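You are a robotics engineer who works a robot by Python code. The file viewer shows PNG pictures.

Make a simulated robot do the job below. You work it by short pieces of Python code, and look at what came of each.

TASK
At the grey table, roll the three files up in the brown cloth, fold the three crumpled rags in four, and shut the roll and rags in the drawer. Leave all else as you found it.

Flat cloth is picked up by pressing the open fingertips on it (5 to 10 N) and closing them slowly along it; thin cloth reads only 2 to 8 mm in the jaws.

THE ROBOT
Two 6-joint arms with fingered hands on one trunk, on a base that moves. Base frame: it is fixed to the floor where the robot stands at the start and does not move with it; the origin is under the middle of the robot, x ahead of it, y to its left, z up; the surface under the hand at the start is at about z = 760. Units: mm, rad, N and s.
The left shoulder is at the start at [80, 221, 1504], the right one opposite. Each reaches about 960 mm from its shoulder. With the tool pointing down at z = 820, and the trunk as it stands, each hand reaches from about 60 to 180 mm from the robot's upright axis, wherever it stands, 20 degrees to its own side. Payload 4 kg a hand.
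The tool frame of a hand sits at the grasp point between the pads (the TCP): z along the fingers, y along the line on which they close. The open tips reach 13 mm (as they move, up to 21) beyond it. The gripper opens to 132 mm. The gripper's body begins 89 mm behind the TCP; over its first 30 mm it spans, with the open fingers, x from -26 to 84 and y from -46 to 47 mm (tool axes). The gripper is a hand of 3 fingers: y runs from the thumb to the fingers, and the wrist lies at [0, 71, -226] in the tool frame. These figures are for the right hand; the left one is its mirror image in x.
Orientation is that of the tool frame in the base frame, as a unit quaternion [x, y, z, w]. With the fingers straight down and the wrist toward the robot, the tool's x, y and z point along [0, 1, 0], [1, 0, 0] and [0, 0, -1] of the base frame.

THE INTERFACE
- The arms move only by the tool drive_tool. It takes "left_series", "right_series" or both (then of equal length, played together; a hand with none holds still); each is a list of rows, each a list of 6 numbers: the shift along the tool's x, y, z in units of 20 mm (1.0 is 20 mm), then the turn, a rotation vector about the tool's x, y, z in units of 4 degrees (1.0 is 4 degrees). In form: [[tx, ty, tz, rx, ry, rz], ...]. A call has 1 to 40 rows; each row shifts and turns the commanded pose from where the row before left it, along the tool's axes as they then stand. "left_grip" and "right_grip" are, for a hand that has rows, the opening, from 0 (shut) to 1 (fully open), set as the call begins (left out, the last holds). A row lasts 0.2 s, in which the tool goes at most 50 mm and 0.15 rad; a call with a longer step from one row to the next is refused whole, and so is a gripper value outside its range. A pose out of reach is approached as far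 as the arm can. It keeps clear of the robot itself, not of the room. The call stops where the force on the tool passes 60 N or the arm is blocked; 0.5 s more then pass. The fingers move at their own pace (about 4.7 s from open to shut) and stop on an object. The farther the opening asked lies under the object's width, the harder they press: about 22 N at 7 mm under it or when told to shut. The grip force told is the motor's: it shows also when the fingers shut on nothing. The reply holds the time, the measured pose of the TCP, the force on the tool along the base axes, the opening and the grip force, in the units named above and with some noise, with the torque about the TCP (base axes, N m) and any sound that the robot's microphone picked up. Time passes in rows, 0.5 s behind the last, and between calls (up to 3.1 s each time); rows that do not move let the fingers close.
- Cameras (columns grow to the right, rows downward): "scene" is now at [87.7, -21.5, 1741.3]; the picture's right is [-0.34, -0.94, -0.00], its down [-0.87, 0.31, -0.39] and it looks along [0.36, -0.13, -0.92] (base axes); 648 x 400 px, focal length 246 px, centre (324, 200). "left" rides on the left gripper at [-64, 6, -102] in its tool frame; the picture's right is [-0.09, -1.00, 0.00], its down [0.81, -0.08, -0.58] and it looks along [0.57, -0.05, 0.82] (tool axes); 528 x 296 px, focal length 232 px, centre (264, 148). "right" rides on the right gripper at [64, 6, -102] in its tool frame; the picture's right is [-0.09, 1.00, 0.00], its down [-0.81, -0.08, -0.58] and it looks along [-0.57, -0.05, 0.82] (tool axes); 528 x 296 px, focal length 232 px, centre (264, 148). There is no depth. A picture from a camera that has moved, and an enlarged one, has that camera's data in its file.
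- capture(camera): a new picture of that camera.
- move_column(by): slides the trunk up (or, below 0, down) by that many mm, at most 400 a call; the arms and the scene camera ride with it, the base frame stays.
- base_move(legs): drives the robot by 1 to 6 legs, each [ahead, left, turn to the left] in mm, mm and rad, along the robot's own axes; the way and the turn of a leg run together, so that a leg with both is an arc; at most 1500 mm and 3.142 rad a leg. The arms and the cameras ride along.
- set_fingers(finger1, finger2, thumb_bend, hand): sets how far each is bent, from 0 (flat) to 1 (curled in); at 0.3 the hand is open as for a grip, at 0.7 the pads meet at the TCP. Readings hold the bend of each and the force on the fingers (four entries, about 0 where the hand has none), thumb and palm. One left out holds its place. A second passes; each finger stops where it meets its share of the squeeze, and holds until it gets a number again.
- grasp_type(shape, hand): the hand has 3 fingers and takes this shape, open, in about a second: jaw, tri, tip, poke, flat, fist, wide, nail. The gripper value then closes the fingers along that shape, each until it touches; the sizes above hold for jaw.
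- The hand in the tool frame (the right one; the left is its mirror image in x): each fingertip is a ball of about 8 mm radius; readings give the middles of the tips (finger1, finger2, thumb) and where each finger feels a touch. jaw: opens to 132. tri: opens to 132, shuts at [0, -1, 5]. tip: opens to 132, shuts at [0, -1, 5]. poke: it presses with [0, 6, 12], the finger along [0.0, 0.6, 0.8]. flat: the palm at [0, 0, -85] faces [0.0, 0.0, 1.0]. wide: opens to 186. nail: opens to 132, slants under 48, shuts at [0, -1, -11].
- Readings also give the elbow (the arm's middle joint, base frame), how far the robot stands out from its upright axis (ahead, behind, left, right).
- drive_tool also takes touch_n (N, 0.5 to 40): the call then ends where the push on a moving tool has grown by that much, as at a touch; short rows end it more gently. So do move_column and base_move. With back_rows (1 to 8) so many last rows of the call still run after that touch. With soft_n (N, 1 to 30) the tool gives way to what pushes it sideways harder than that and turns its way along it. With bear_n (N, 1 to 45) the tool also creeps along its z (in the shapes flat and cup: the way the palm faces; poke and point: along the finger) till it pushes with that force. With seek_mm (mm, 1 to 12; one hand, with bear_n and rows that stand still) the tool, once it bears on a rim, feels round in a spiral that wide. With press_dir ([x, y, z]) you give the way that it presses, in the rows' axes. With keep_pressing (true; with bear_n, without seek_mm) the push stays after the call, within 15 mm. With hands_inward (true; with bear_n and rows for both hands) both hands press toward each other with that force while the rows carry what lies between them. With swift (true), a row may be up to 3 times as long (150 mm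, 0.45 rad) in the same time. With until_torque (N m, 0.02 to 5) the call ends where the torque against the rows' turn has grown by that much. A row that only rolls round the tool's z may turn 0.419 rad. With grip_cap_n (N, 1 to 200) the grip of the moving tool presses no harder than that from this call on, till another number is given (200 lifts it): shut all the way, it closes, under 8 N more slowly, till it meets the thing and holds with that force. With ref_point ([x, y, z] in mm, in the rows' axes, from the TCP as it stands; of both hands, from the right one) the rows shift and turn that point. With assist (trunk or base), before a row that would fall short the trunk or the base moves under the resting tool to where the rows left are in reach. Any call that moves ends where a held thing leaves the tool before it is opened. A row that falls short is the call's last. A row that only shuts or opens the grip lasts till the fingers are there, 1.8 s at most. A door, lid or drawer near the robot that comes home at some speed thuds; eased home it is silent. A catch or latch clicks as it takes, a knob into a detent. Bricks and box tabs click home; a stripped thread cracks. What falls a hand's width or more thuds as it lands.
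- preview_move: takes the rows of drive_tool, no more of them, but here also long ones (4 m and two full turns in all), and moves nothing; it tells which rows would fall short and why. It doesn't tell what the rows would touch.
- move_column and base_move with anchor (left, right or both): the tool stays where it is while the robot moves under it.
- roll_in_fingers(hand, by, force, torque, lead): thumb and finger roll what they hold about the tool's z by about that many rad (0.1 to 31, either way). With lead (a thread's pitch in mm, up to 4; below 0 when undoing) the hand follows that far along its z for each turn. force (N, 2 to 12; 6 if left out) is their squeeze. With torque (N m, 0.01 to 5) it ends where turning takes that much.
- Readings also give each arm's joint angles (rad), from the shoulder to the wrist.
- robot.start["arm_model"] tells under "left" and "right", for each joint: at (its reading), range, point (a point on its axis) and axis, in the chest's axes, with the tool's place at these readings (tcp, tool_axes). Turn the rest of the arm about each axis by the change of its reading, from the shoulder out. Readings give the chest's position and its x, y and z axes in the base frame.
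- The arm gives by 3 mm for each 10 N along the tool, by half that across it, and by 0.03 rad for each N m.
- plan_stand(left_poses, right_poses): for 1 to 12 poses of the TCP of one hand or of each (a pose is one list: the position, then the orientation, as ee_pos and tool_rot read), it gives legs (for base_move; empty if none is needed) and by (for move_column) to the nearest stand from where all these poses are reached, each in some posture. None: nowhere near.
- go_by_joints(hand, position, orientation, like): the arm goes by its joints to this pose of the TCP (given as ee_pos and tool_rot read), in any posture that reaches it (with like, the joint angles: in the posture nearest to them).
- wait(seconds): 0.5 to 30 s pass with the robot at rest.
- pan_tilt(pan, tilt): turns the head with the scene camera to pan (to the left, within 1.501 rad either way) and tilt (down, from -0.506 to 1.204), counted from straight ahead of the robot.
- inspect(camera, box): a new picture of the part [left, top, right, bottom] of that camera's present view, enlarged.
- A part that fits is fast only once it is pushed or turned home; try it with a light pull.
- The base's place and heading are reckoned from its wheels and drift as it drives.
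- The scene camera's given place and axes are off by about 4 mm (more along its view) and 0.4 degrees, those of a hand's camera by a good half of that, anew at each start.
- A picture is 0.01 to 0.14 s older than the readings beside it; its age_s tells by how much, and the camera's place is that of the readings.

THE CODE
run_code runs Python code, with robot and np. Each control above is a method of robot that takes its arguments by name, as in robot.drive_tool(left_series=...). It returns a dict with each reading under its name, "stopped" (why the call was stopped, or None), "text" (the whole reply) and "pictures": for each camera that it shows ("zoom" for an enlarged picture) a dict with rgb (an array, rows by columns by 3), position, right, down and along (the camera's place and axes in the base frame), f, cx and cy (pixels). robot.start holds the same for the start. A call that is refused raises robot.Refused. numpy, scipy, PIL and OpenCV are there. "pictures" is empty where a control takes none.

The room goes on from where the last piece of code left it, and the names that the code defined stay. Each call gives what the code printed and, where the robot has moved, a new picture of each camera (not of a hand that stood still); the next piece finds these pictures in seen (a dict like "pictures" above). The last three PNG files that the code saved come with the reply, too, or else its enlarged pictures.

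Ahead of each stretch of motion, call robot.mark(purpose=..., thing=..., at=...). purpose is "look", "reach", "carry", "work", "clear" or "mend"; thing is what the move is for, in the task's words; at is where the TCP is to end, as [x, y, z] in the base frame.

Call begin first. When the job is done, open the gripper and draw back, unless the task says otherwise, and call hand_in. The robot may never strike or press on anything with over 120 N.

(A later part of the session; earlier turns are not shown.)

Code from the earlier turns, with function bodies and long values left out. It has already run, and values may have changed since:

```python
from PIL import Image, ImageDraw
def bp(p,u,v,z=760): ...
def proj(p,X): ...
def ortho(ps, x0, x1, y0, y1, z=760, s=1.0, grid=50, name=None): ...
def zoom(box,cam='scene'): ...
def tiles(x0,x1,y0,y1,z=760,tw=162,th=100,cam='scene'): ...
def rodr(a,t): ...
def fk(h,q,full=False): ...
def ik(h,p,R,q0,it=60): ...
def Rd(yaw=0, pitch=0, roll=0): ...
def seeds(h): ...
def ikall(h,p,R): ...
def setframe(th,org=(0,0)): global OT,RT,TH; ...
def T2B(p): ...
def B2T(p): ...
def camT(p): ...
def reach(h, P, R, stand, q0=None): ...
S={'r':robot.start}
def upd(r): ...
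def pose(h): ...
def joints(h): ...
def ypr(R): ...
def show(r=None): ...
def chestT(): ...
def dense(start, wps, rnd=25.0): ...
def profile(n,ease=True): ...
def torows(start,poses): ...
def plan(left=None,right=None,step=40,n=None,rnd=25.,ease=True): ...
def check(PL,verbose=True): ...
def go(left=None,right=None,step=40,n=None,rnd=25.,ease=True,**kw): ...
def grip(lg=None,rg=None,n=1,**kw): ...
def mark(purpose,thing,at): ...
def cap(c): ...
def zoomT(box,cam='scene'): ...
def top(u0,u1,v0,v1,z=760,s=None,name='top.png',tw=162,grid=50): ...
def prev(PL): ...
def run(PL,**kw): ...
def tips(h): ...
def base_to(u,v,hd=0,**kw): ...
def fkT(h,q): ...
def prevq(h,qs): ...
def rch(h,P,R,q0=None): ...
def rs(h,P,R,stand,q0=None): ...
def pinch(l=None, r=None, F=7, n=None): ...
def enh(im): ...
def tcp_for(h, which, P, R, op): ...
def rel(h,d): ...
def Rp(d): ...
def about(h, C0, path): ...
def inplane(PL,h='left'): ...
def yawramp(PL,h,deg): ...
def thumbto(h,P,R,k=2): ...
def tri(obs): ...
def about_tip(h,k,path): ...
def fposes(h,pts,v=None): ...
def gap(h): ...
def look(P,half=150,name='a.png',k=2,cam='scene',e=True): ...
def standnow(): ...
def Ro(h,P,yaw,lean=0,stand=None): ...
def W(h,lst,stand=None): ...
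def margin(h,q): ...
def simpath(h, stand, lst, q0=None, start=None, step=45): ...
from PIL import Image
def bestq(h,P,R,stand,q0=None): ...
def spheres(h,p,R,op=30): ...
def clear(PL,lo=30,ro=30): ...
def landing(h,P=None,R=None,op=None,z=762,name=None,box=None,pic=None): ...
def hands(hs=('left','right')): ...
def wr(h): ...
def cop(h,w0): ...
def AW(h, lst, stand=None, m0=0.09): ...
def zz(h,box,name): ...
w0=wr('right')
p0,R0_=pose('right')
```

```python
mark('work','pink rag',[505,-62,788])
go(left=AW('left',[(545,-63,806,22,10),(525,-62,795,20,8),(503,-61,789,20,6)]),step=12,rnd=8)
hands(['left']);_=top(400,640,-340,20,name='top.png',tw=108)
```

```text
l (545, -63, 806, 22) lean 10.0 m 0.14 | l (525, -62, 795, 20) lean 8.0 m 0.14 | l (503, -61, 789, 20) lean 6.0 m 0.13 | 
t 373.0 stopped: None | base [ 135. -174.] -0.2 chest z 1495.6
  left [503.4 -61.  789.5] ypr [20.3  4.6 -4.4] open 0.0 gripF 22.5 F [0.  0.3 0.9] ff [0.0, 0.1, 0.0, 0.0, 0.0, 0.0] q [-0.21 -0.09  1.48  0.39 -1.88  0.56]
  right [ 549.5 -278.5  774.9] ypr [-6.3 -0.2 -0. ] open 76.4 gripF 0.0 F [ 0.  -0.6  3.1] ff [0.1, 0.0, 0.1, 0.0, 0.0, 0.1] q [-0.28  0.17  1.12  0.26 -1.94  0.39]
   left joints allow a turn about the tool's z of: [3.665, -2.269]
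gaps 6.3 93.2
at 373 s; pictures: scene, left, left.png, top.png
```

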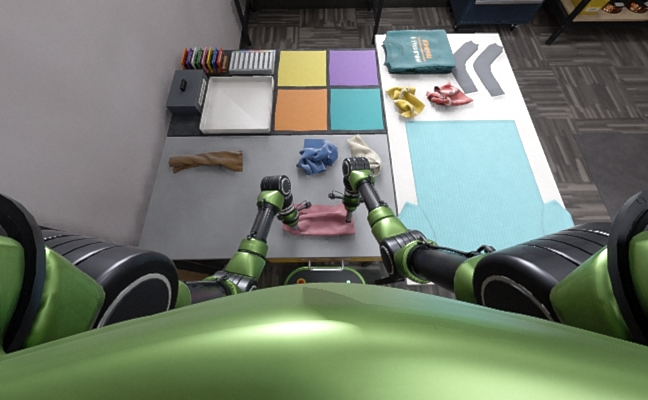

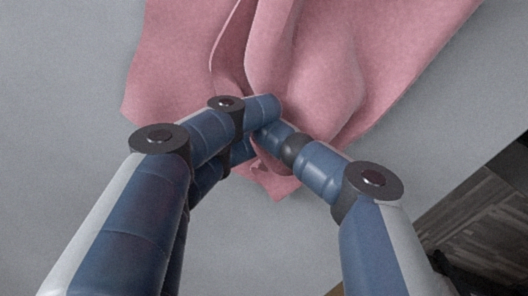

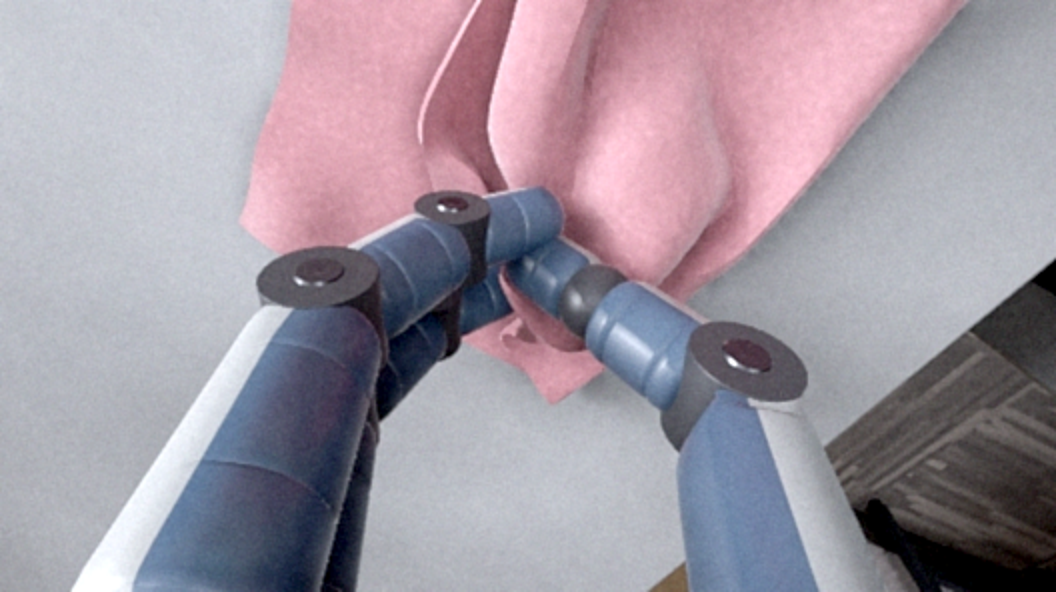

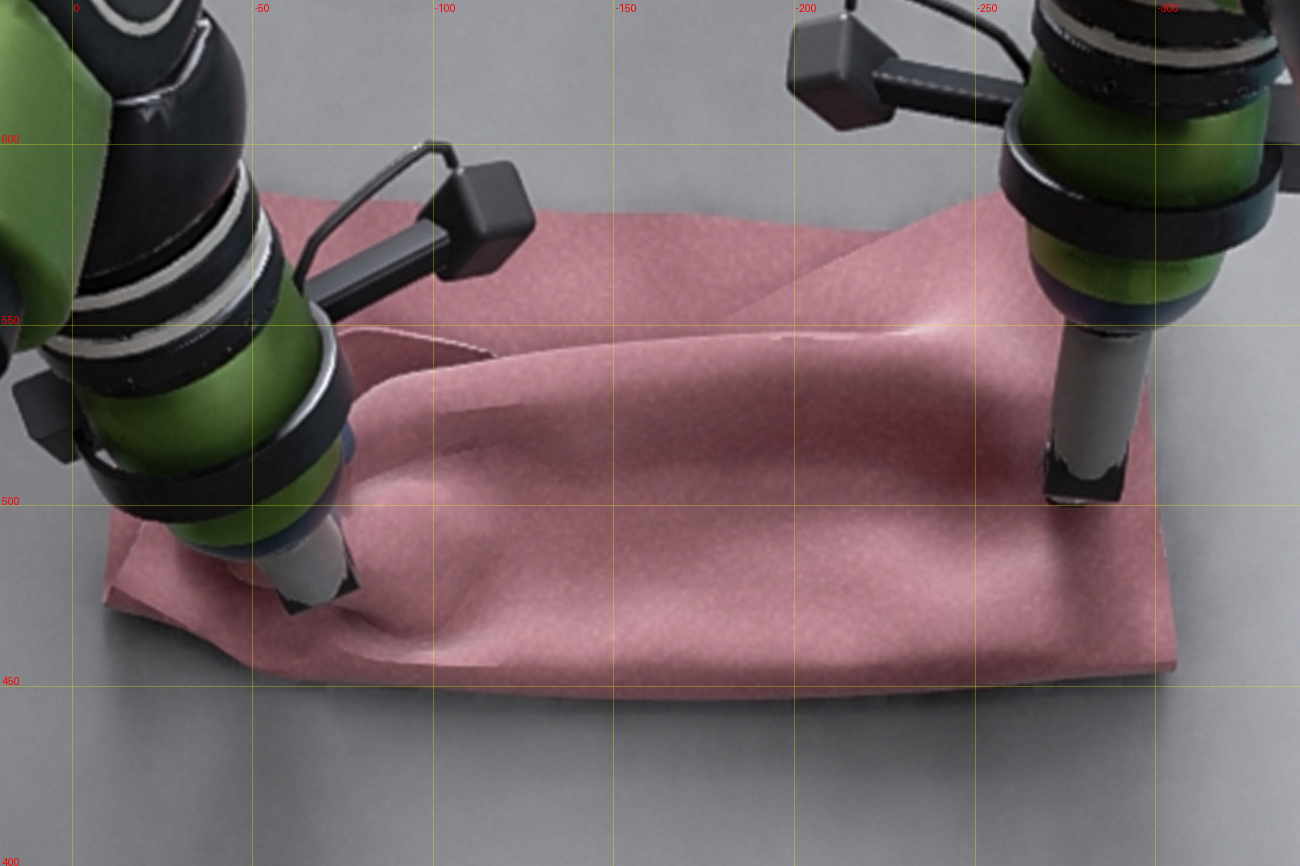

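```python
mark('clear','pink rag',[500,10,850])
go(left=[([503,-59,779],Rd(22))],step=6)
go(left=[([511,-56,779],Rd(22))],n=2,ease=False,lg=40)
go(left=AW('left',[(512,-52,815,25),(505,15,850,45,5)]),step=28)
hands(['left']);_=top(400,640,-340,20,name='top.png',tw=108)
```

```text
t 375.5 stopped: None | base [ 135. -174.] -0.2 chest z 1495.6
  left [502.9 -59.  779. ] ypr [22.   0.2  0.3] open 0.0 gripF 22.3 F [0.1 0.8 2.6] ff [0.1, 0.1, 0.0, 0.1, 0.0, 0.0] q [-0.21 -0.01  1.36  0.39 -1.92  0.63]
  right [ 549.5 -278.6  774.3] ypr [-6.3 -0.   0. ] open 74.8 gripF 0.0 F [-0.1 -0.1  1.1] ff [0.7, 0.2, 0.0, 0.1, 0.1, 0.0] q [-0.28  0.17  1.12  0.26 -1.94  0.39]
   left joints allow a turn about the tool's z of: [0.349, -2.269]
t 376.4 stopped: None | base [ 135. -174.] -0.2 chest z 1495.6
  left [511.4 -55.8 778.3] ypr [21.9 -0.1 -0.2] open 39.5 gripF 0.0 F [-0.2  0.9  0.7] ff [0.0, 0.0, 0.1, 0.0, 0.1, 0.0] q [-0.19  0.01  1.33  0.39 -1.92  0.6 ]
  right [ 549.4 -278.5  775. ] ypr [-6.2 -0.2 -0. ] open 76.6 gripF 0.0 F [ 0.3 -0.7  4.3] ff [0.1, 0.1, 0.0, 0.0, 0.0, 0.0] q [-0.28  0.17  1.12  0.26 -1.94  0.39]
   left joints allow a turn about the tool's z of: [0.349, -2.269]
l (512, -52, 815, 25) lean 8.0 m 0.1 | l (505, 15, 850, 45) lean 11.0 m 0.1 | 
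t 378.6 stopped: None | base [ 135. -174.] -0.2 chest z 1495.6
  left [504.3  15.2 850.3] ypr [45.5  7.1 -8.5] open 39.3 gripF 0.0 F [0.7 1.1 0.1] ff [0.0, 0.1, 0.0, 0.0, 0.0, 0.0] q [ 0.09 -0.23  1.79  0.48 -1.91  0.73]
  right [ 549.4 -278.4  774.6] ypr [-6.2 -0.   0. ] open 75.8 gripF 0.1 F [ 0.  -0.1  3.6] ff [0.1, 0.0, 0.0, 0.0, 0.0, 0.0] q [-0.28  0.17  1.12  0.26 -1.94  0.39]
   left joints allow a turn about the tool's z of: [0.175, -2.094]
gaps 56.8 93.3
at 379 s; pictures: scene, left, left.png, top.png
```

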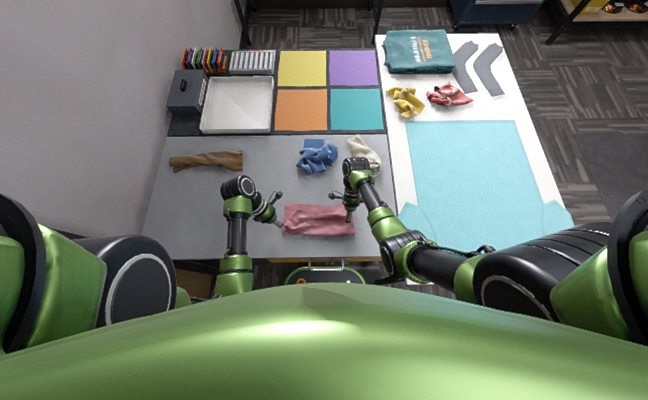

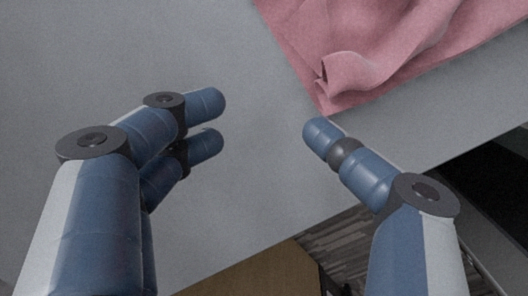

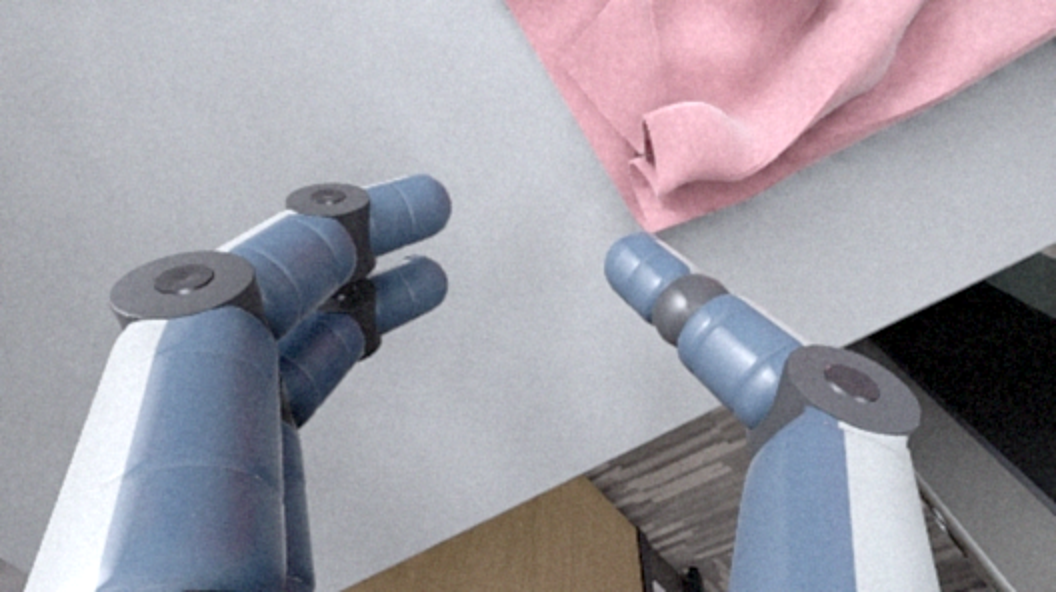

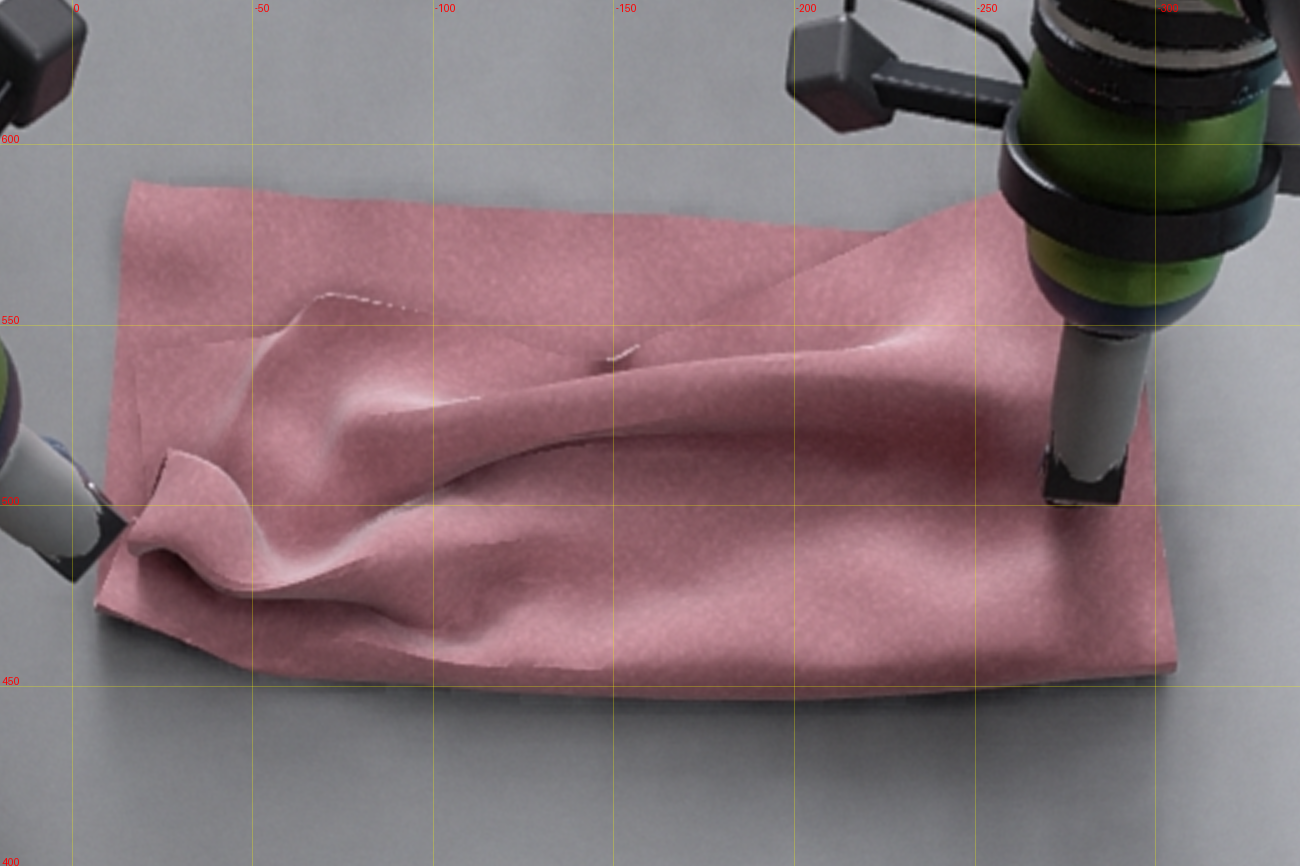

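```python
mark('work','pink rag',[521,-42,776])
go(left=AW('left',[(501,-32,822,10),(500,-42,800,4),(500,-42,778,3,0,1)]),step=22,rnd=10,lg=51)
w0=wr('left')
grip(lg=51,n=3,bear_n=3)
print(cop('left',w0))
pl=landing('left')
```

```text
l (501, -32, 822, 10) lean 14.0 m 0.09 | l (500, -42, 800, 4) lean 12.0 m 0.11 | l (500, -42, 778, 3) lean 0.0 m 0.0 | 
t 382.4 stopped: None | base [ 135. -174.] -0.2 chest z 1495.6
  left [500.8 -42.8 778.2] ypr [ 3.   0.  -0.2] open 49.8 gripF 0.0 F [-0.4  0.   1.5] ff [0.0, 0.0, 0.0, 0.1, 0.1, 0.1] q [-0.22 -0.    1.34  0.2  -2.    0.3 ]
  right [ 549.4 -278.4  775.2] ypr [-6.3 -0.2 -0. ] open 77.5 gripF 0.0 F [ 0.9 -0.7  4.8] ff [0.1, 0.0, 0.0, 0.1, 0.0, 0.0] q [-0.28  0.17  1.12  0.26 -1.94  0.39]
   left joints allow a turn about the tool's z of: [0.0, -2.618]
t 383.3 stopped: None | base [ 135. -174.] -0.2 chest z 1495.6
  left [500.6 -42.6 777.6] ypr [ 3.2  0.1 -0.1] open 51.7 gripF 0.1 F [-0.1  0.4  1.6] ff [0.0, 0.0, 0.1, 0.1, 0.1, 0.0] q [-0.22 -0.    1.34  0.2  -2.    0.3 ]
  right [ 549.3 -278.5  774.8] ypr [-6.3 -0.2 -0. ] open 76.0 gripF 0.0 F [0.3 0.1 4.6] ff [0.1, 0.1, 0.0, 0.1, 0.1, 0.1] q [-0.28  0.17  1.12  0.26 -1.94  0.39]
   left joints allow a turn about the tool's z of: [0.0, -2.618]
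Fz 0.1 cop x -576 y -287
at 383 s; pictures: scene, left, left.png
```

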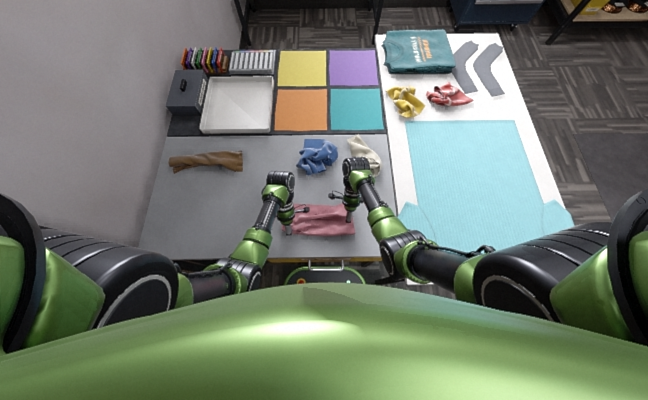

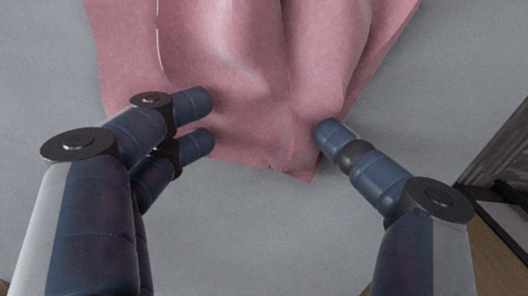

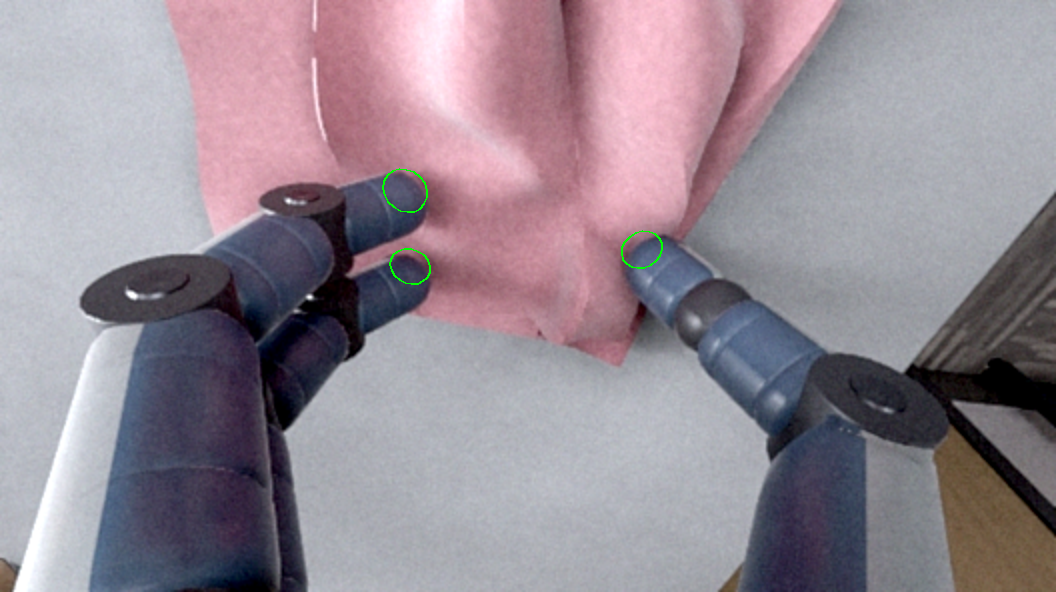

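```python
_=top(400,640,-340,20,name='top.png',tw=108)
_=ortho([pl],430,620,-130,10,763,5,20,'top2.png')
```

```text
at 383 s; pictures: top.png, top2.png
```

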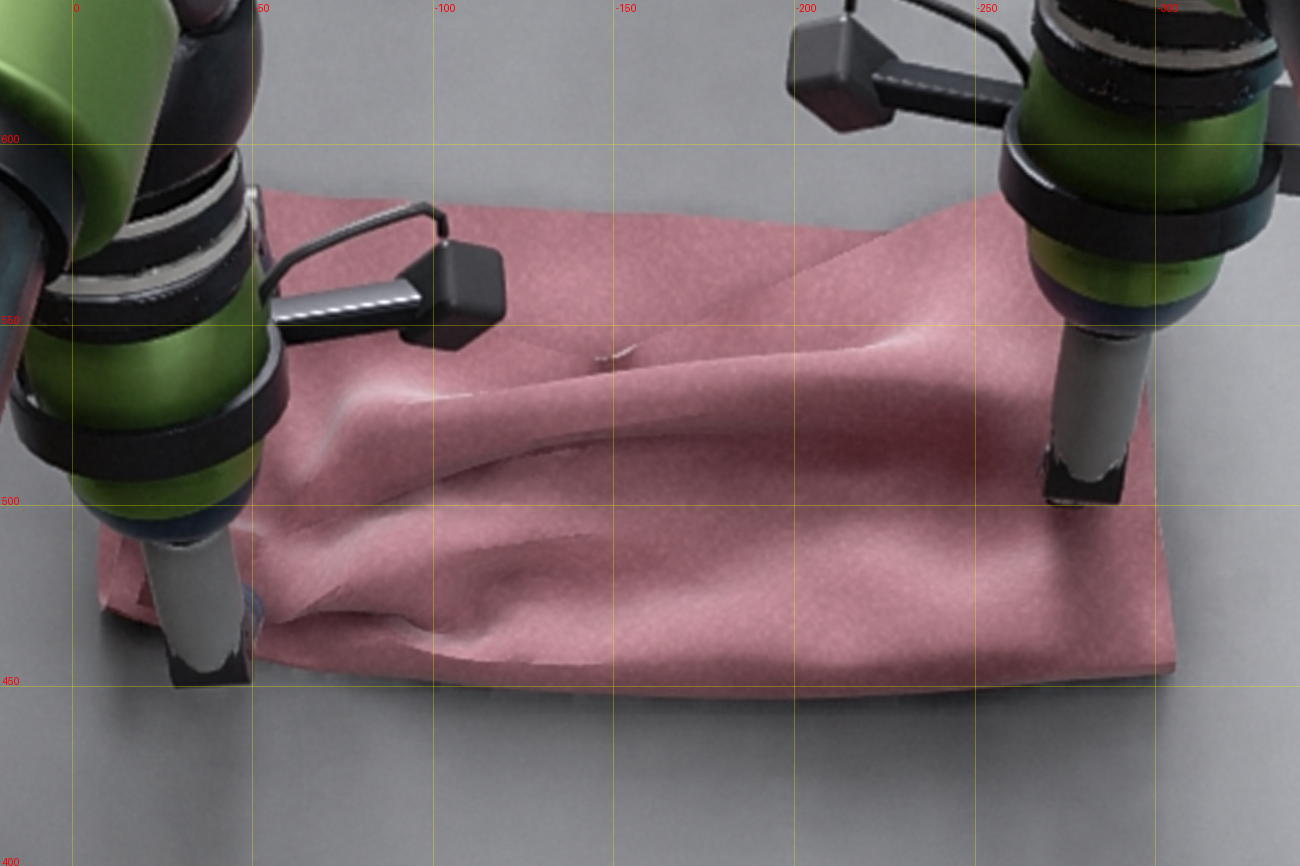

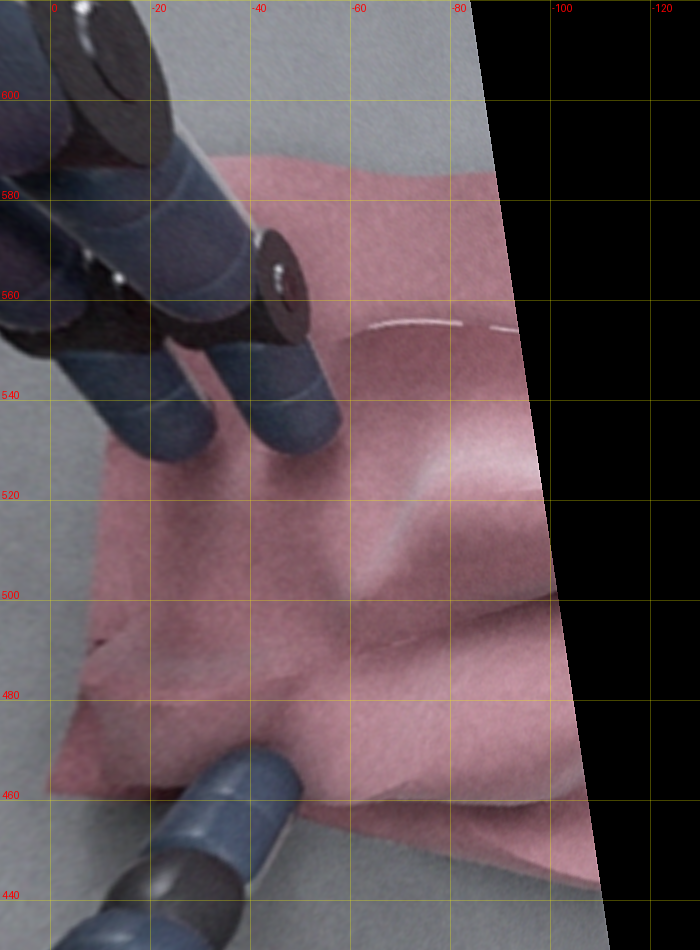

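```python
P=[497,-88,777]
for y in (0,6,12): print(y,bestq('left',P,Rd(y),standnow(),joints('left')))
zs=look([480,-85,765],45,'a.png')
for px in []: pass
c=proj(zs,[[450,-92,763],[544,-72,763],[546,-96,763]])*2
im=Image.open('a.png');D=ImageDraw.Draw(im)
for x in c: D.ellipse([x[0]-30,x[1]-30,x[0]+30,x[1]+30],outline=(0,255,0),width=2)
im.save('a.png')
pl=landing('left',P=P,R=Rd(5),op=77)
```

```text
0 (np.float64(0.027255560796413558), array([-0.3605964 ,  0.03730328,  1.28670271,  0.2493946 , -1.97987444,
        0.38244052]))
6 (np.float64(0.04899274004247278), array([-0.34237755,  0.02912469,  1.29617985,  0.30437949, -1.95813726,
        0.47037999]))
12 (np.float64(0.07498973253829333), array([-0.32474797,  0.01936435,  1.307497  ,  0.35682616, -1.93214027,
        0.55670776]))
at 383 s; pictures: a.png, left.png
```

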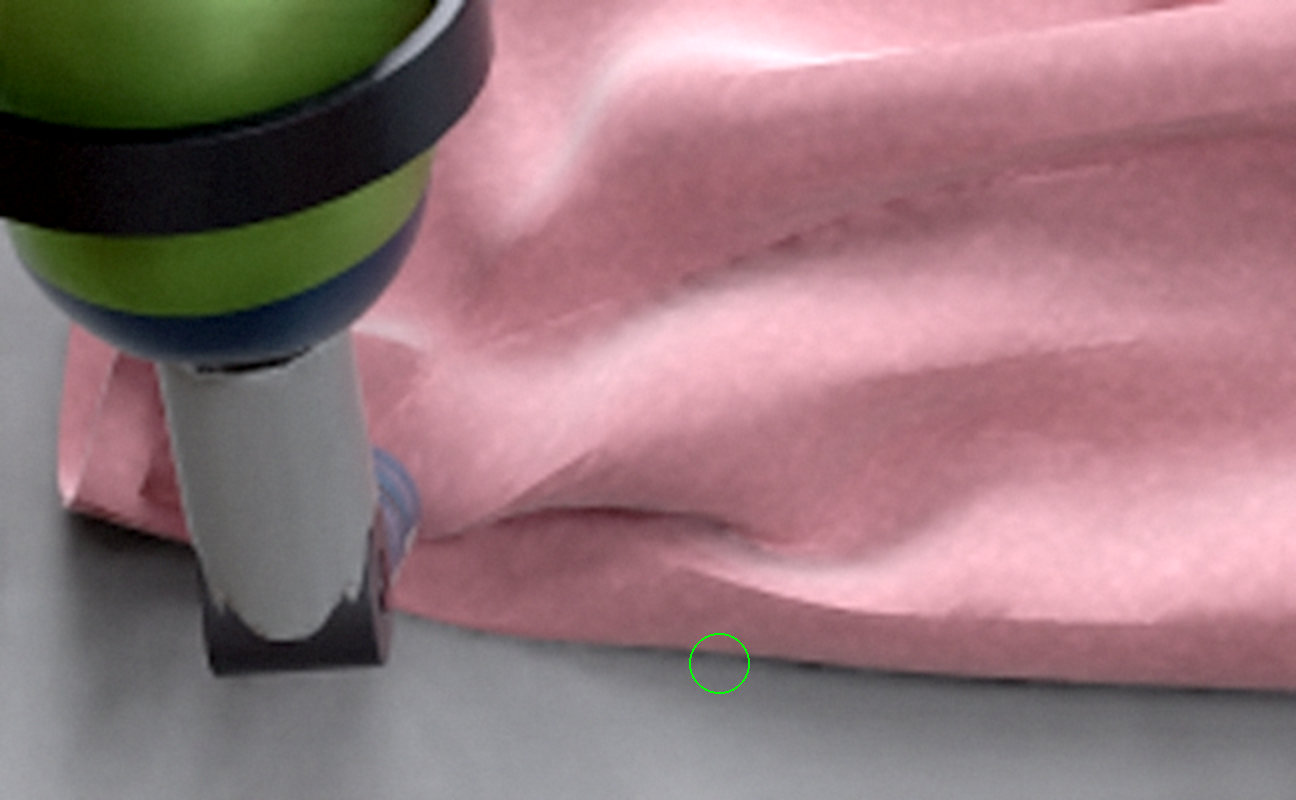

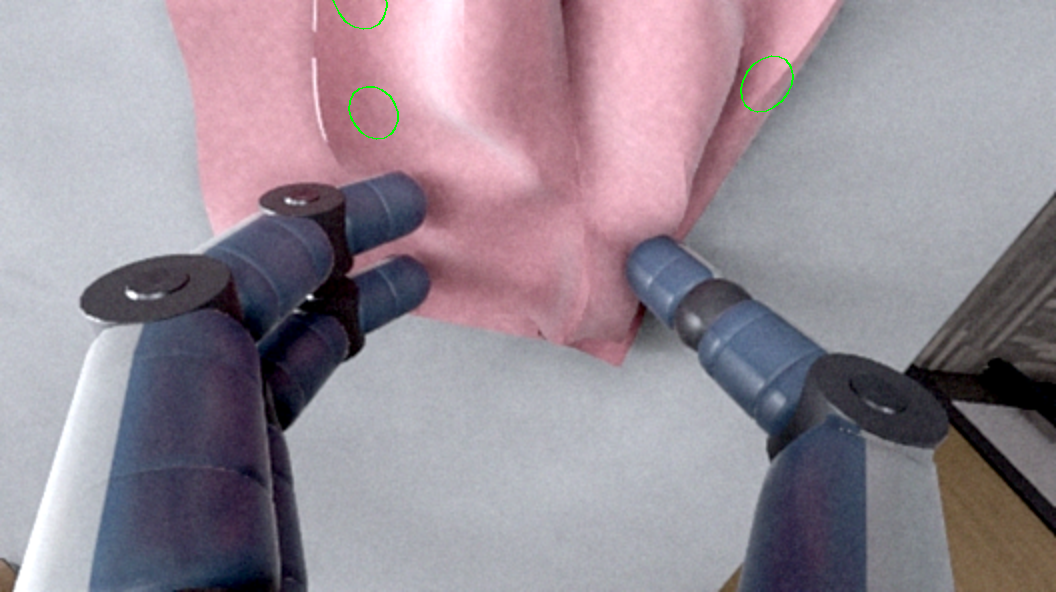

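```python
mark('work','pink rag',[498,-73,776])
go(left=[([499,-46,797],Rd(6,6)),([497,-72,797],Rd(9,6)),([498,-73,780],Rd(9,0))],step=14,rnd=8,lg=76)
w0=wr('left')
go(left=[([498,-73,775.6],Rd(9,0))],n=2,ease=False,hold=2)
print(cop('left',w0))
pl=landing('left')
```

```text
t 385.7 stopped: None | base [ 135. -174.] -0.2 chest z 1495.6
  left [498.  -73.2 780.1] ypr [ 9.  -0.   0.2] open 76.0 gripF 0.2 F [-0.8  1.1  1.5] ff [0.0, 0.0, 0.0, 0.0, 0.1, 0.0] q [-0.29  0.    1.34  0.31 -1.97  0.48]
  right [ 549.5 -278.5  774.8] ypr [-6.3 -0.2 -0. ] open 76.0 gripF 0.0 F [ 0.3 -0.   1.5] ff [0.0, 0.0, 0.1, 0.0, 0.0, 0.0] q [-0.28  0.17  1.12  0.26 -1.94  0.39]
   left joints allow a turn about the tool's z of: [0.175, -2.443]
t 386.7 stopped: None | base [ 135. -174.] -0.2 chest z 1495.6
  left [498.3 -73.  775.7] ypr [8.9 0.1 0.1] open 75.8 gripF 0.1 F [-1.3  0.4  4. ] ff [0.1, 0.2, 0.1, 0.0, 0.0, 0.1] q [-0.29  0.01  1.32  0.3  -1.96  0.47]
  right [ 549.2 -278.5  774.7] ypr [-6.3 -0.2 -0. ] open 75.8 gripF 0.2 F [ 0.3 -0.6  3.5] ff [0.0, 0.0, 0.0, 0.0, 0.0, 0.0] q [-0.28  0.17  1.12  0.26 -1.94  0.39]
   left joints allow a turn about the tool's z of: [0.349, -2.443]
Fz 2.5 cop x 40 y 50
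at 387 s; pictures: scene, left, left.png
```

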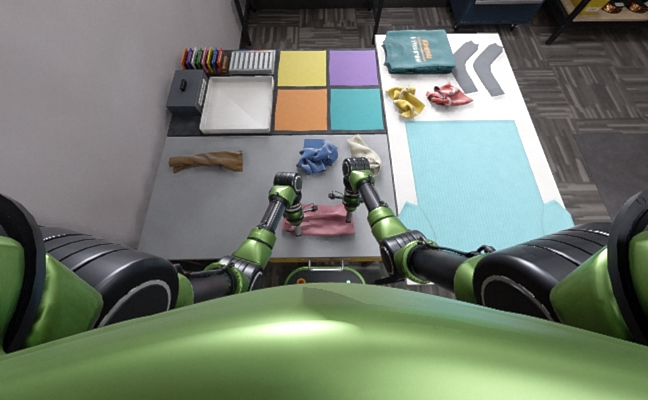

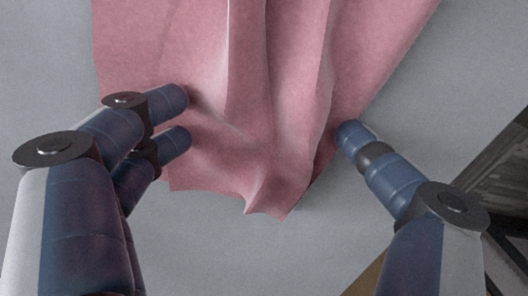

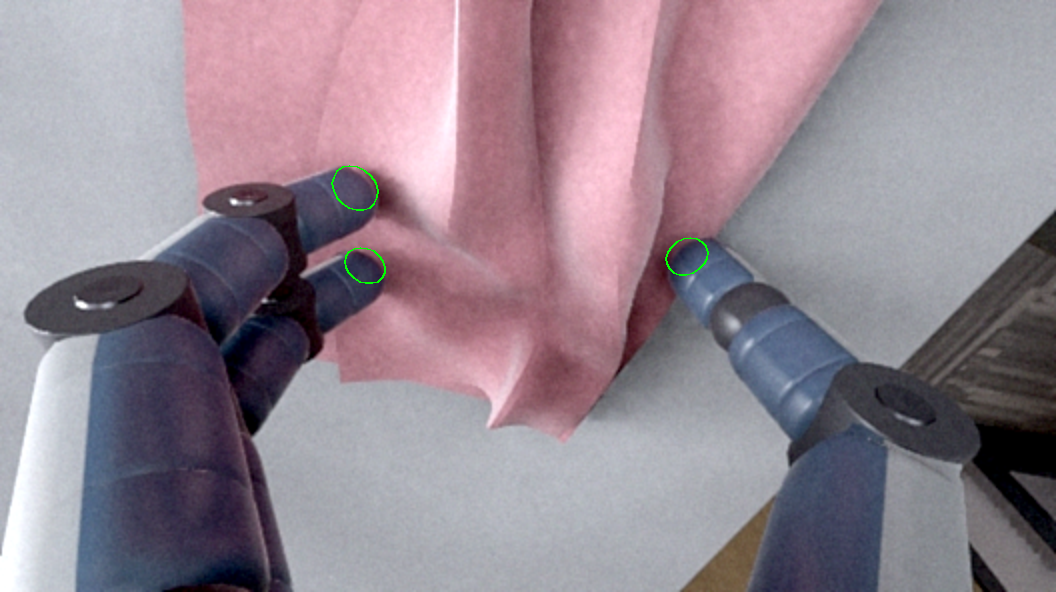

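```python
p0,R0_=pose('left')
go(left=[([p0[0],p0[1],774.8],Rd(9,1.3))],n=1,ease=False,hold=2)
print(cop('left',w0),S['r']['left_bend'],S['r']['left_fingertips'])
r=upd(robot.set_fingers(finger1=0.27,finger2=0.27,hand='left'));show()
print(cop('left',w0),S['r']['left_bend'],S['r']['left_fingertips'])
hands(['left']);_=top(400,640,-340,20,name='top.png',tw=108)
```

```text
t 387.4 stopped: None | base [ 135. -174.] -0.2 chest z 1495.6
  left [498.2 -73.2 775.2] ypr [ 8.8  1.1 -0.1] open 76.0 gripF 0.1 F [-0.9 -0.1  3.9] ff [0.1, 0.0, 0.0, 0.1, 0.1, 0.0] q [-0.29 -0.    1.33  0.3  -1.94  0.47]
  right [ 549.2 -278.6  774.7] ypr [-6.3 -0.2 -0. ] open 75.8 gripF 0.0 F [-0.  -0.5  4.1] ff [0.0, 0.1, 0.0, 0.0, 0.1, 0.0] q [-0.28  0.17  1.12  0.26 -1.94  0.39]
   left joints allow a turn about the tool's z of: [3.491, -2.443]
Fz 2.4 cop x 64 y -29 [0.47, 0.47, 0.47] [[-12.2, 46.5, 4.1], [11.2, 45.9, 5.2], [-0.1, -47.0, 5.2]]
t 388.8 stopped: None | base [ 135. -174.] -0.2 chest z 1495.6
  left [498.3 -73.  774.9] ypr [ 8.9  1.1 -0.1] open 102.5 gripF 0.6 F [-0.5  0.3  3.1] ff [0.0, 0.0, 0.0, 0.0, 1.7, 0.0] q [-0.29 -0.    1.33  0.3  -1.94  0.47]
  right [ 549.5 -278.5  775.1] ypr [-6.3 -0.2 -0. ] open 77.3 gripF 0.0 F [ 0.4 -0.1  4.2] ff [0.0, 0.1, 0.1, 0.0, 0.0, 0.0] q [-0.28  0.17  1.12  0.26 -1.94  0.39]
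Fz 1.6 cop x 68 y -78 [0.32, 0.33, 0.47] [[-12.4, 69.5, 5.6], [12.4, 69.5, 6.0], [-0.1, -47.0, 5.2]]
gaps 116.5 93.4
at 389 s; pictures: scene, left, left.png, top.png
```

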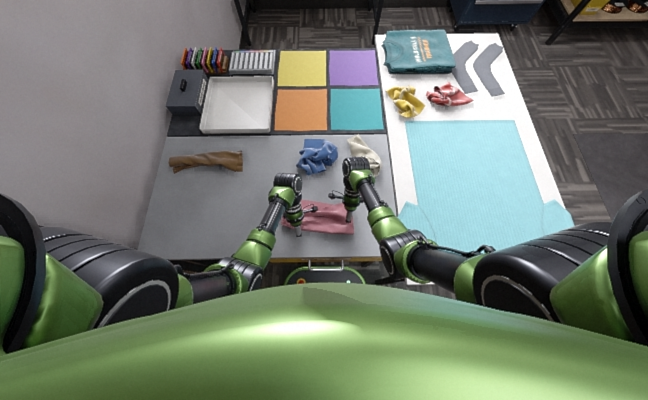

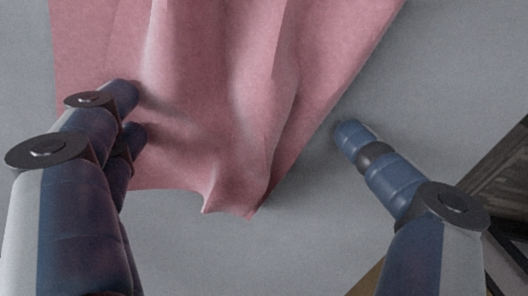

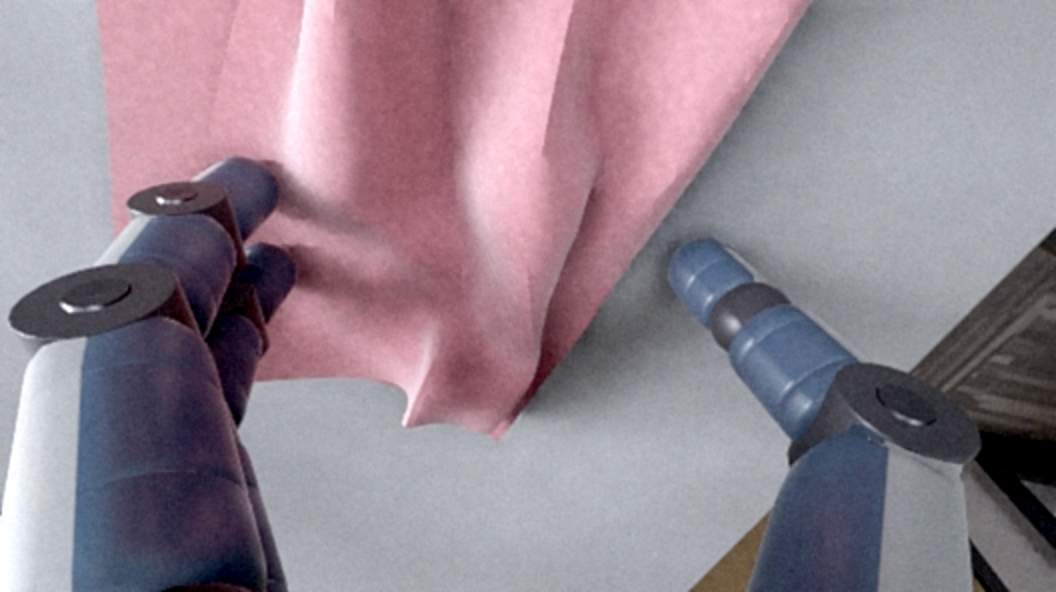

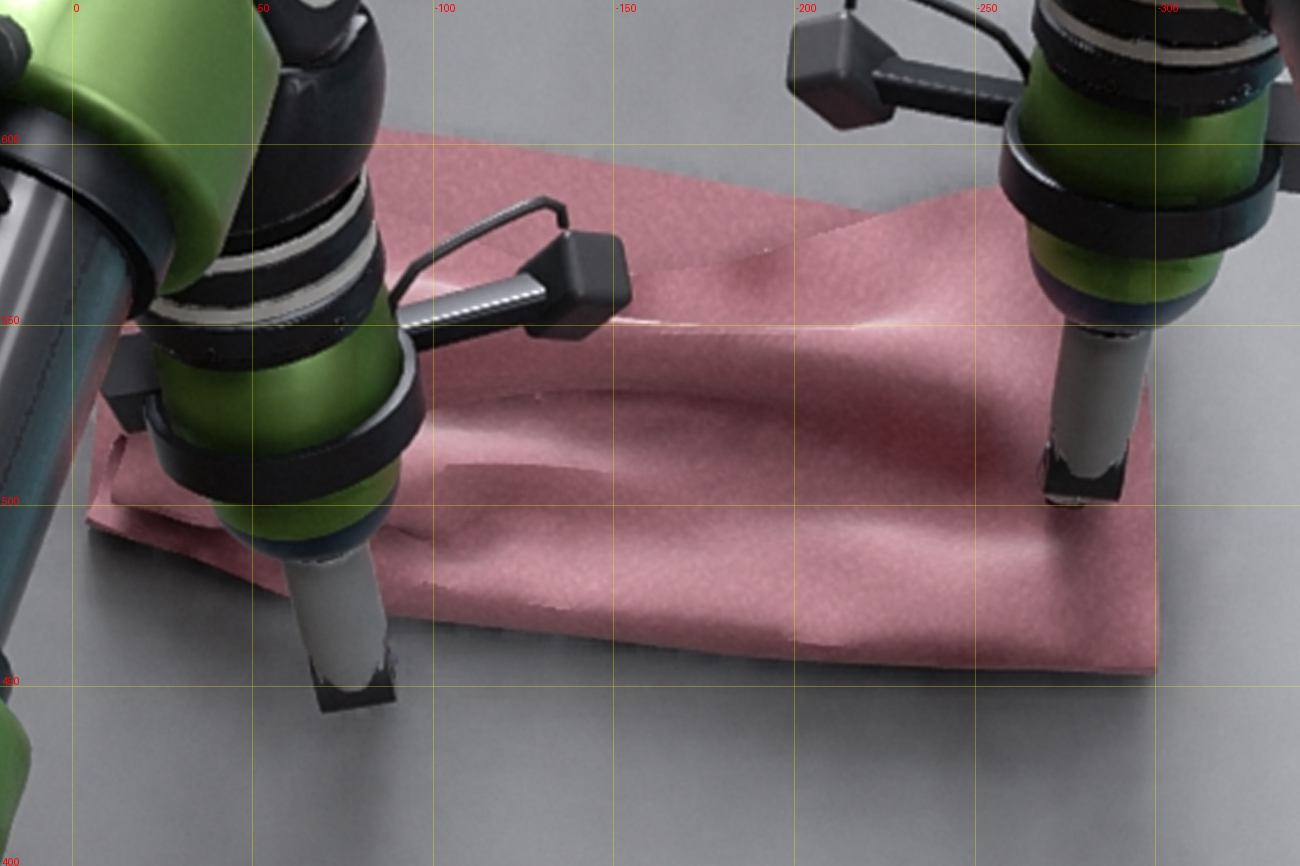

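```python
pl=cap('left')
raw=ortho([pl],440,630,-140,10,763,5,20,'top2.png')
Image.fromarray(enh(np.array(Image.open('top2.png')))).save('top2.png');print(S['r']['left_bend'],S['r']['left_fingertips'],tips('left').round())
```

```text
[0.32, 0.33, 0.47] [[-12.4, 69.5, 5.6], [12.4, 69.5, 6.0], [-0.1, -47.0, 5.2]] [[569. -75. 771.]
 [565. -50. 770.]
 [452. -80. 769.]]
at 389 s; pictures: top2.png
```

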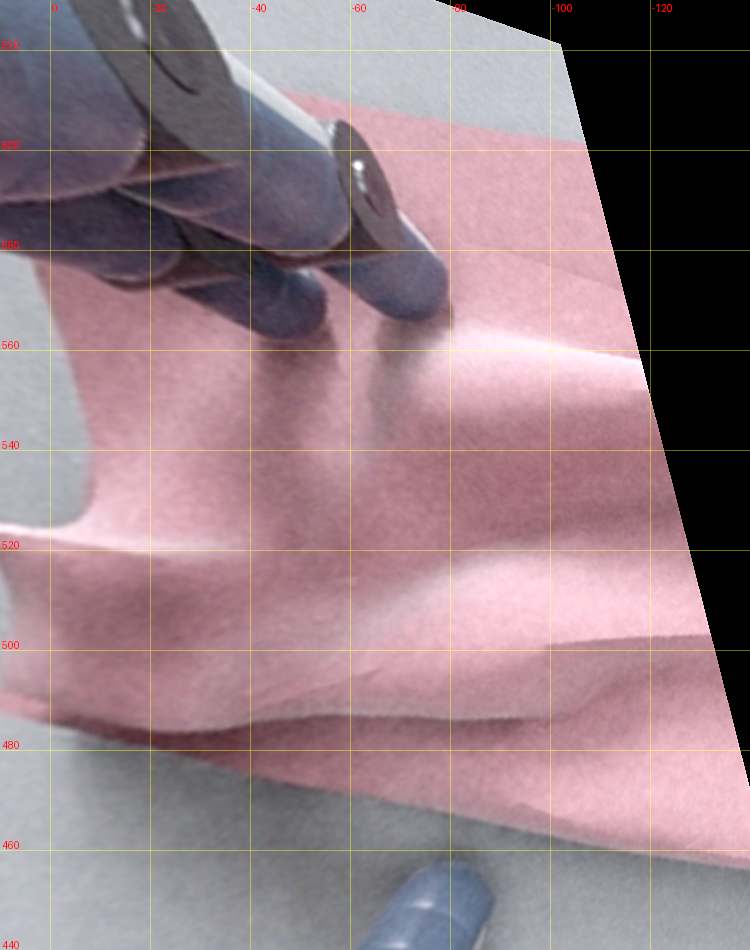

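```python
mark('work','pink rag',[522,-62,775])
go(left=[([500,-71,790],Rd(9,3))],n=2,ease=False,lg=102)
go(left=[([512,-66,794],Rd(12,3)),([522,-62,790],Rd(14,2))],n=4,ease=False,lg=68,hold=2)
go(left=[([522,-62,779],Rd(14,1.2)),([522,-62,774.2],Rd(14,1.2))],n=3,rnd=2,hold=2)
print(cop('left',w0),S['r']['left_bend'],S['r']['left_fingertips'],tips('left').round(1))
hands(['left'])
```

```text
t 389.9 stopped: None | base [ 135. -174.] -0.2 chest z 1495.6
  left [499.  -70.6 789.6] ypr [9.  3.1 0. ] open 102.3 gripF 0.1 F [-0.5  0.5  0.7] ff [0.0, 0.0, 0.0, 0.1, 0.1, 0.0] q [-0.3  -0.04  1.42  0.29 -1.96  0.49]
  right [ 549.3 -278.5  774.9] ypr [-6.3 -0.2 -0. ] open 76.2 gripF 0.0 F [ 0.1 -0.4  3.8] ff [0.1, 0.1, 0.0, 0.1, 0.1, 0.0] q [-0.28  0.17  1.12  0.26 -1.94  0.39]
   left joints allow a turn about the tool's z of: [0.175, -2.443]
t 391.2 stopped: None | base [ 135. -174.] -0.2 chest z 1495.6
  left [522.8 -61.7 789.9] ypr [14.1  2.   0.2] open 67.2 gripF 0.1 F [-0.4  1.5  1.5] ff [0.0, 0.0, 0.1, 0.0, 0.0, 0.1] q [-0.24  0.02  1.35  0.31 -1.96  0.52]
  right [ 549.6 -278.5  774.8] ypr [-6.3 -0.2 -0. ] open 76.4 gripF 0.1 F [0.7 0.3 3.1] ff [0.0, 0.0, 0.0, 0.0, 0.0, 0.0] q [-0.28  0.17  1.12  0.26 -1.94  0.39]
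   left joints allow a turn about the tool's z of: [0.175, -2.443]
t 392.2 stopped: None | base [ 135. -174.] -0.2 chest z 1495.7
  left [521.7 -62.5 775.5] ypr [14.1  1.3 -0.2] open 67.8 gripF 0.0 F [-0.5  1.1  4.5] ff [0.0, 0.0, 0.0, 0.0, 0.0, 0.1] q [-0.23  0.04  1.28  0.32 -1.92  0.5 ]
  right [ 549.1 -278.5  774.8] ypr [-6.3 -0.2 -0. ] open 75.8 gripF 0.1 F [-0.3 -0.5  2.9] ff [0.1, 0.0, 0.1, 0.0, 0.1, 0.1] q [-0.28  0.17  1.12  0.26 -1.94  0.39]
   left joints allow a turn about the tool's z of: [3.665, -2.443]
Fz 3.0 cop x 24 y -50 [0.49, 0.49, 0.5] [[-11.9, 42.1, 5.4], [11.7, 41.8, 4.2], [0.6, -43.1, 4.2]] [[565.5 -63.8 771.1]
 [559.4 -41.  772.2]
 [479.8 -72.4 770.3]]
gaps 85.1 92.8
at 392 s; pictures: scene, left, left.png
```

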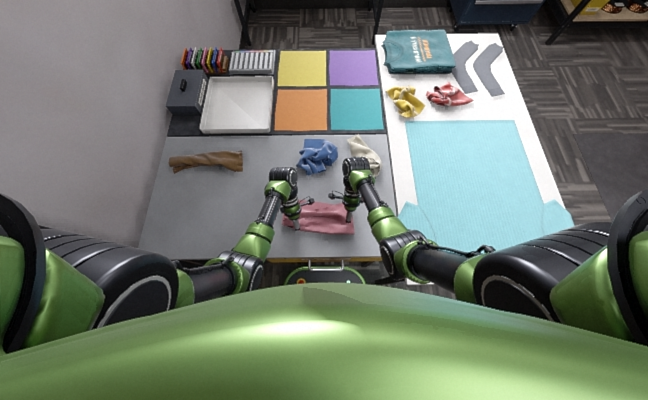

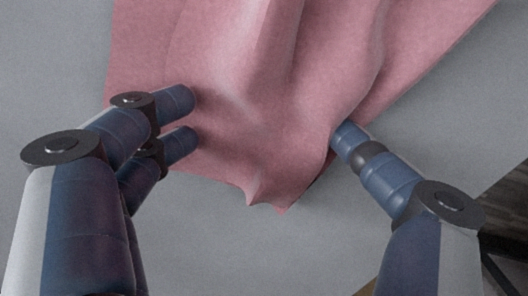

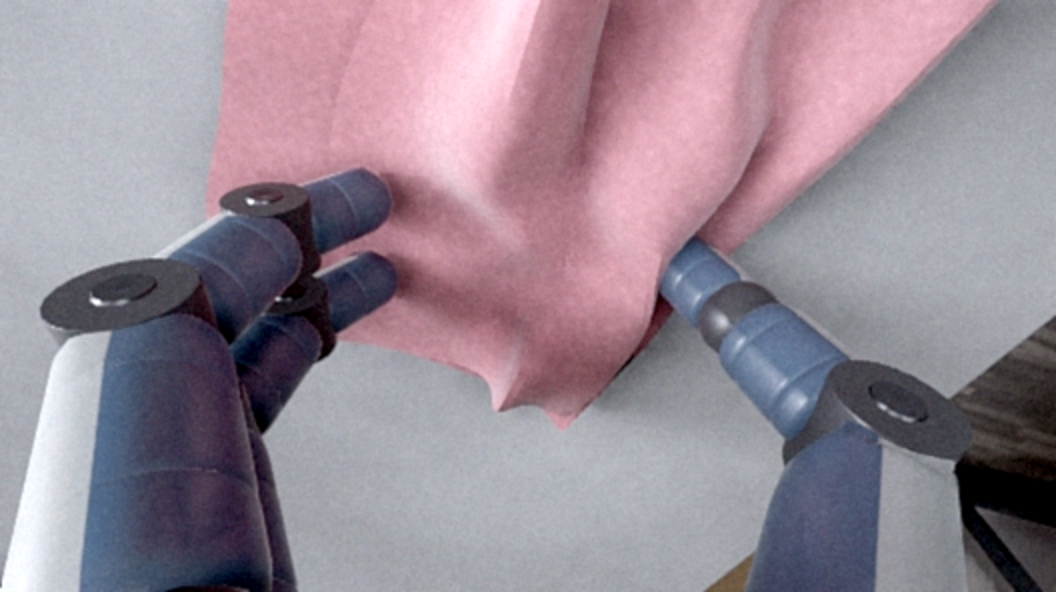

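```python
p0,R0_=pose('left')
go(left=[([p0[0],p0[1],773.6],Rd(14,0.9))],n=1,ease=False)
print(cop('left',w0),tips('left').round(1))
r=upd(robot.set_fingers(finger1=0.28,finger2=0.28,hand='left'));show()
print(cop('left',w0),S['r']['left_bend'],tips('left').round(1))
hands(['left']);_=top(400,640,-340,20,name='top.png',tw=108)
```

```text
t 392.8 stopped: None | base [ 135. -174.] -0.2 chest z 1495.7
  left [521.9 -62.6 775.1] ypr [14.1  0.9 -0.1] open 67.8 gripF 0.0 F [-0.4  1.6 10.5] ff [0.0, 0.0, 0.0, 0.0, 0.1, 0.0] q [-0.23  0.05  1.27  0.32 -1.93  0.5 ]
  right [ 549.1 -278.5  774.7] ypr [-6.3 -0.   0. ] open 75.8 gripF 0.0 F [-0.   0.7  2.9] ff [0.0, 0.0, 0.0, 0.0, 0.1, 0.0] q [-0.28  0.17  1.12  0.26 -1.94  0.39]
   left joints allow a turn about the tool's z of: [3.665, -2.443]
Fz 9.0 cop x 11 y -0 [[565.7 -63.9 770.4]
 [559.6 -41.1 771.5]
 [480.  -72.5 770.2]]
t 394.2 stopped: None | base [ 135. -174.] -0.2 chest z 1495.6
  left [521.6 -63.  775.3] ypr [14.   1.  -0.1] open 88.6 gripF 0.1 F [-2.4 -0.2 10.7] ff [0.0, 0.1, 0.0, 0.0, 0.0, 0.1] q [-0.23  0.05  1.28  0.32 -1.93  0.5 ]
  right [ 549.1 -278.6  774.4] ypr [-6.3 -0.1  0.1] open 75.4 gripF 0.1 F [0.1 0.7 2.3] ff [0.0, 0.0, 0.0, 0.0, 0.0, 0.0] q [-0.28  0.17  1.12  0.26 -1.94  0.39]
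Fz 9.2 cop x 19 y 15 [0.38, 0.4, 0.5] [[584.1 -60.3 769.2]
 [575.2 -37.1 769.7]
 [481.  -73.8 770.6]]
gaps 101.7 92.8
at 395 s; pictures: scene, left, left.png, top.png
```

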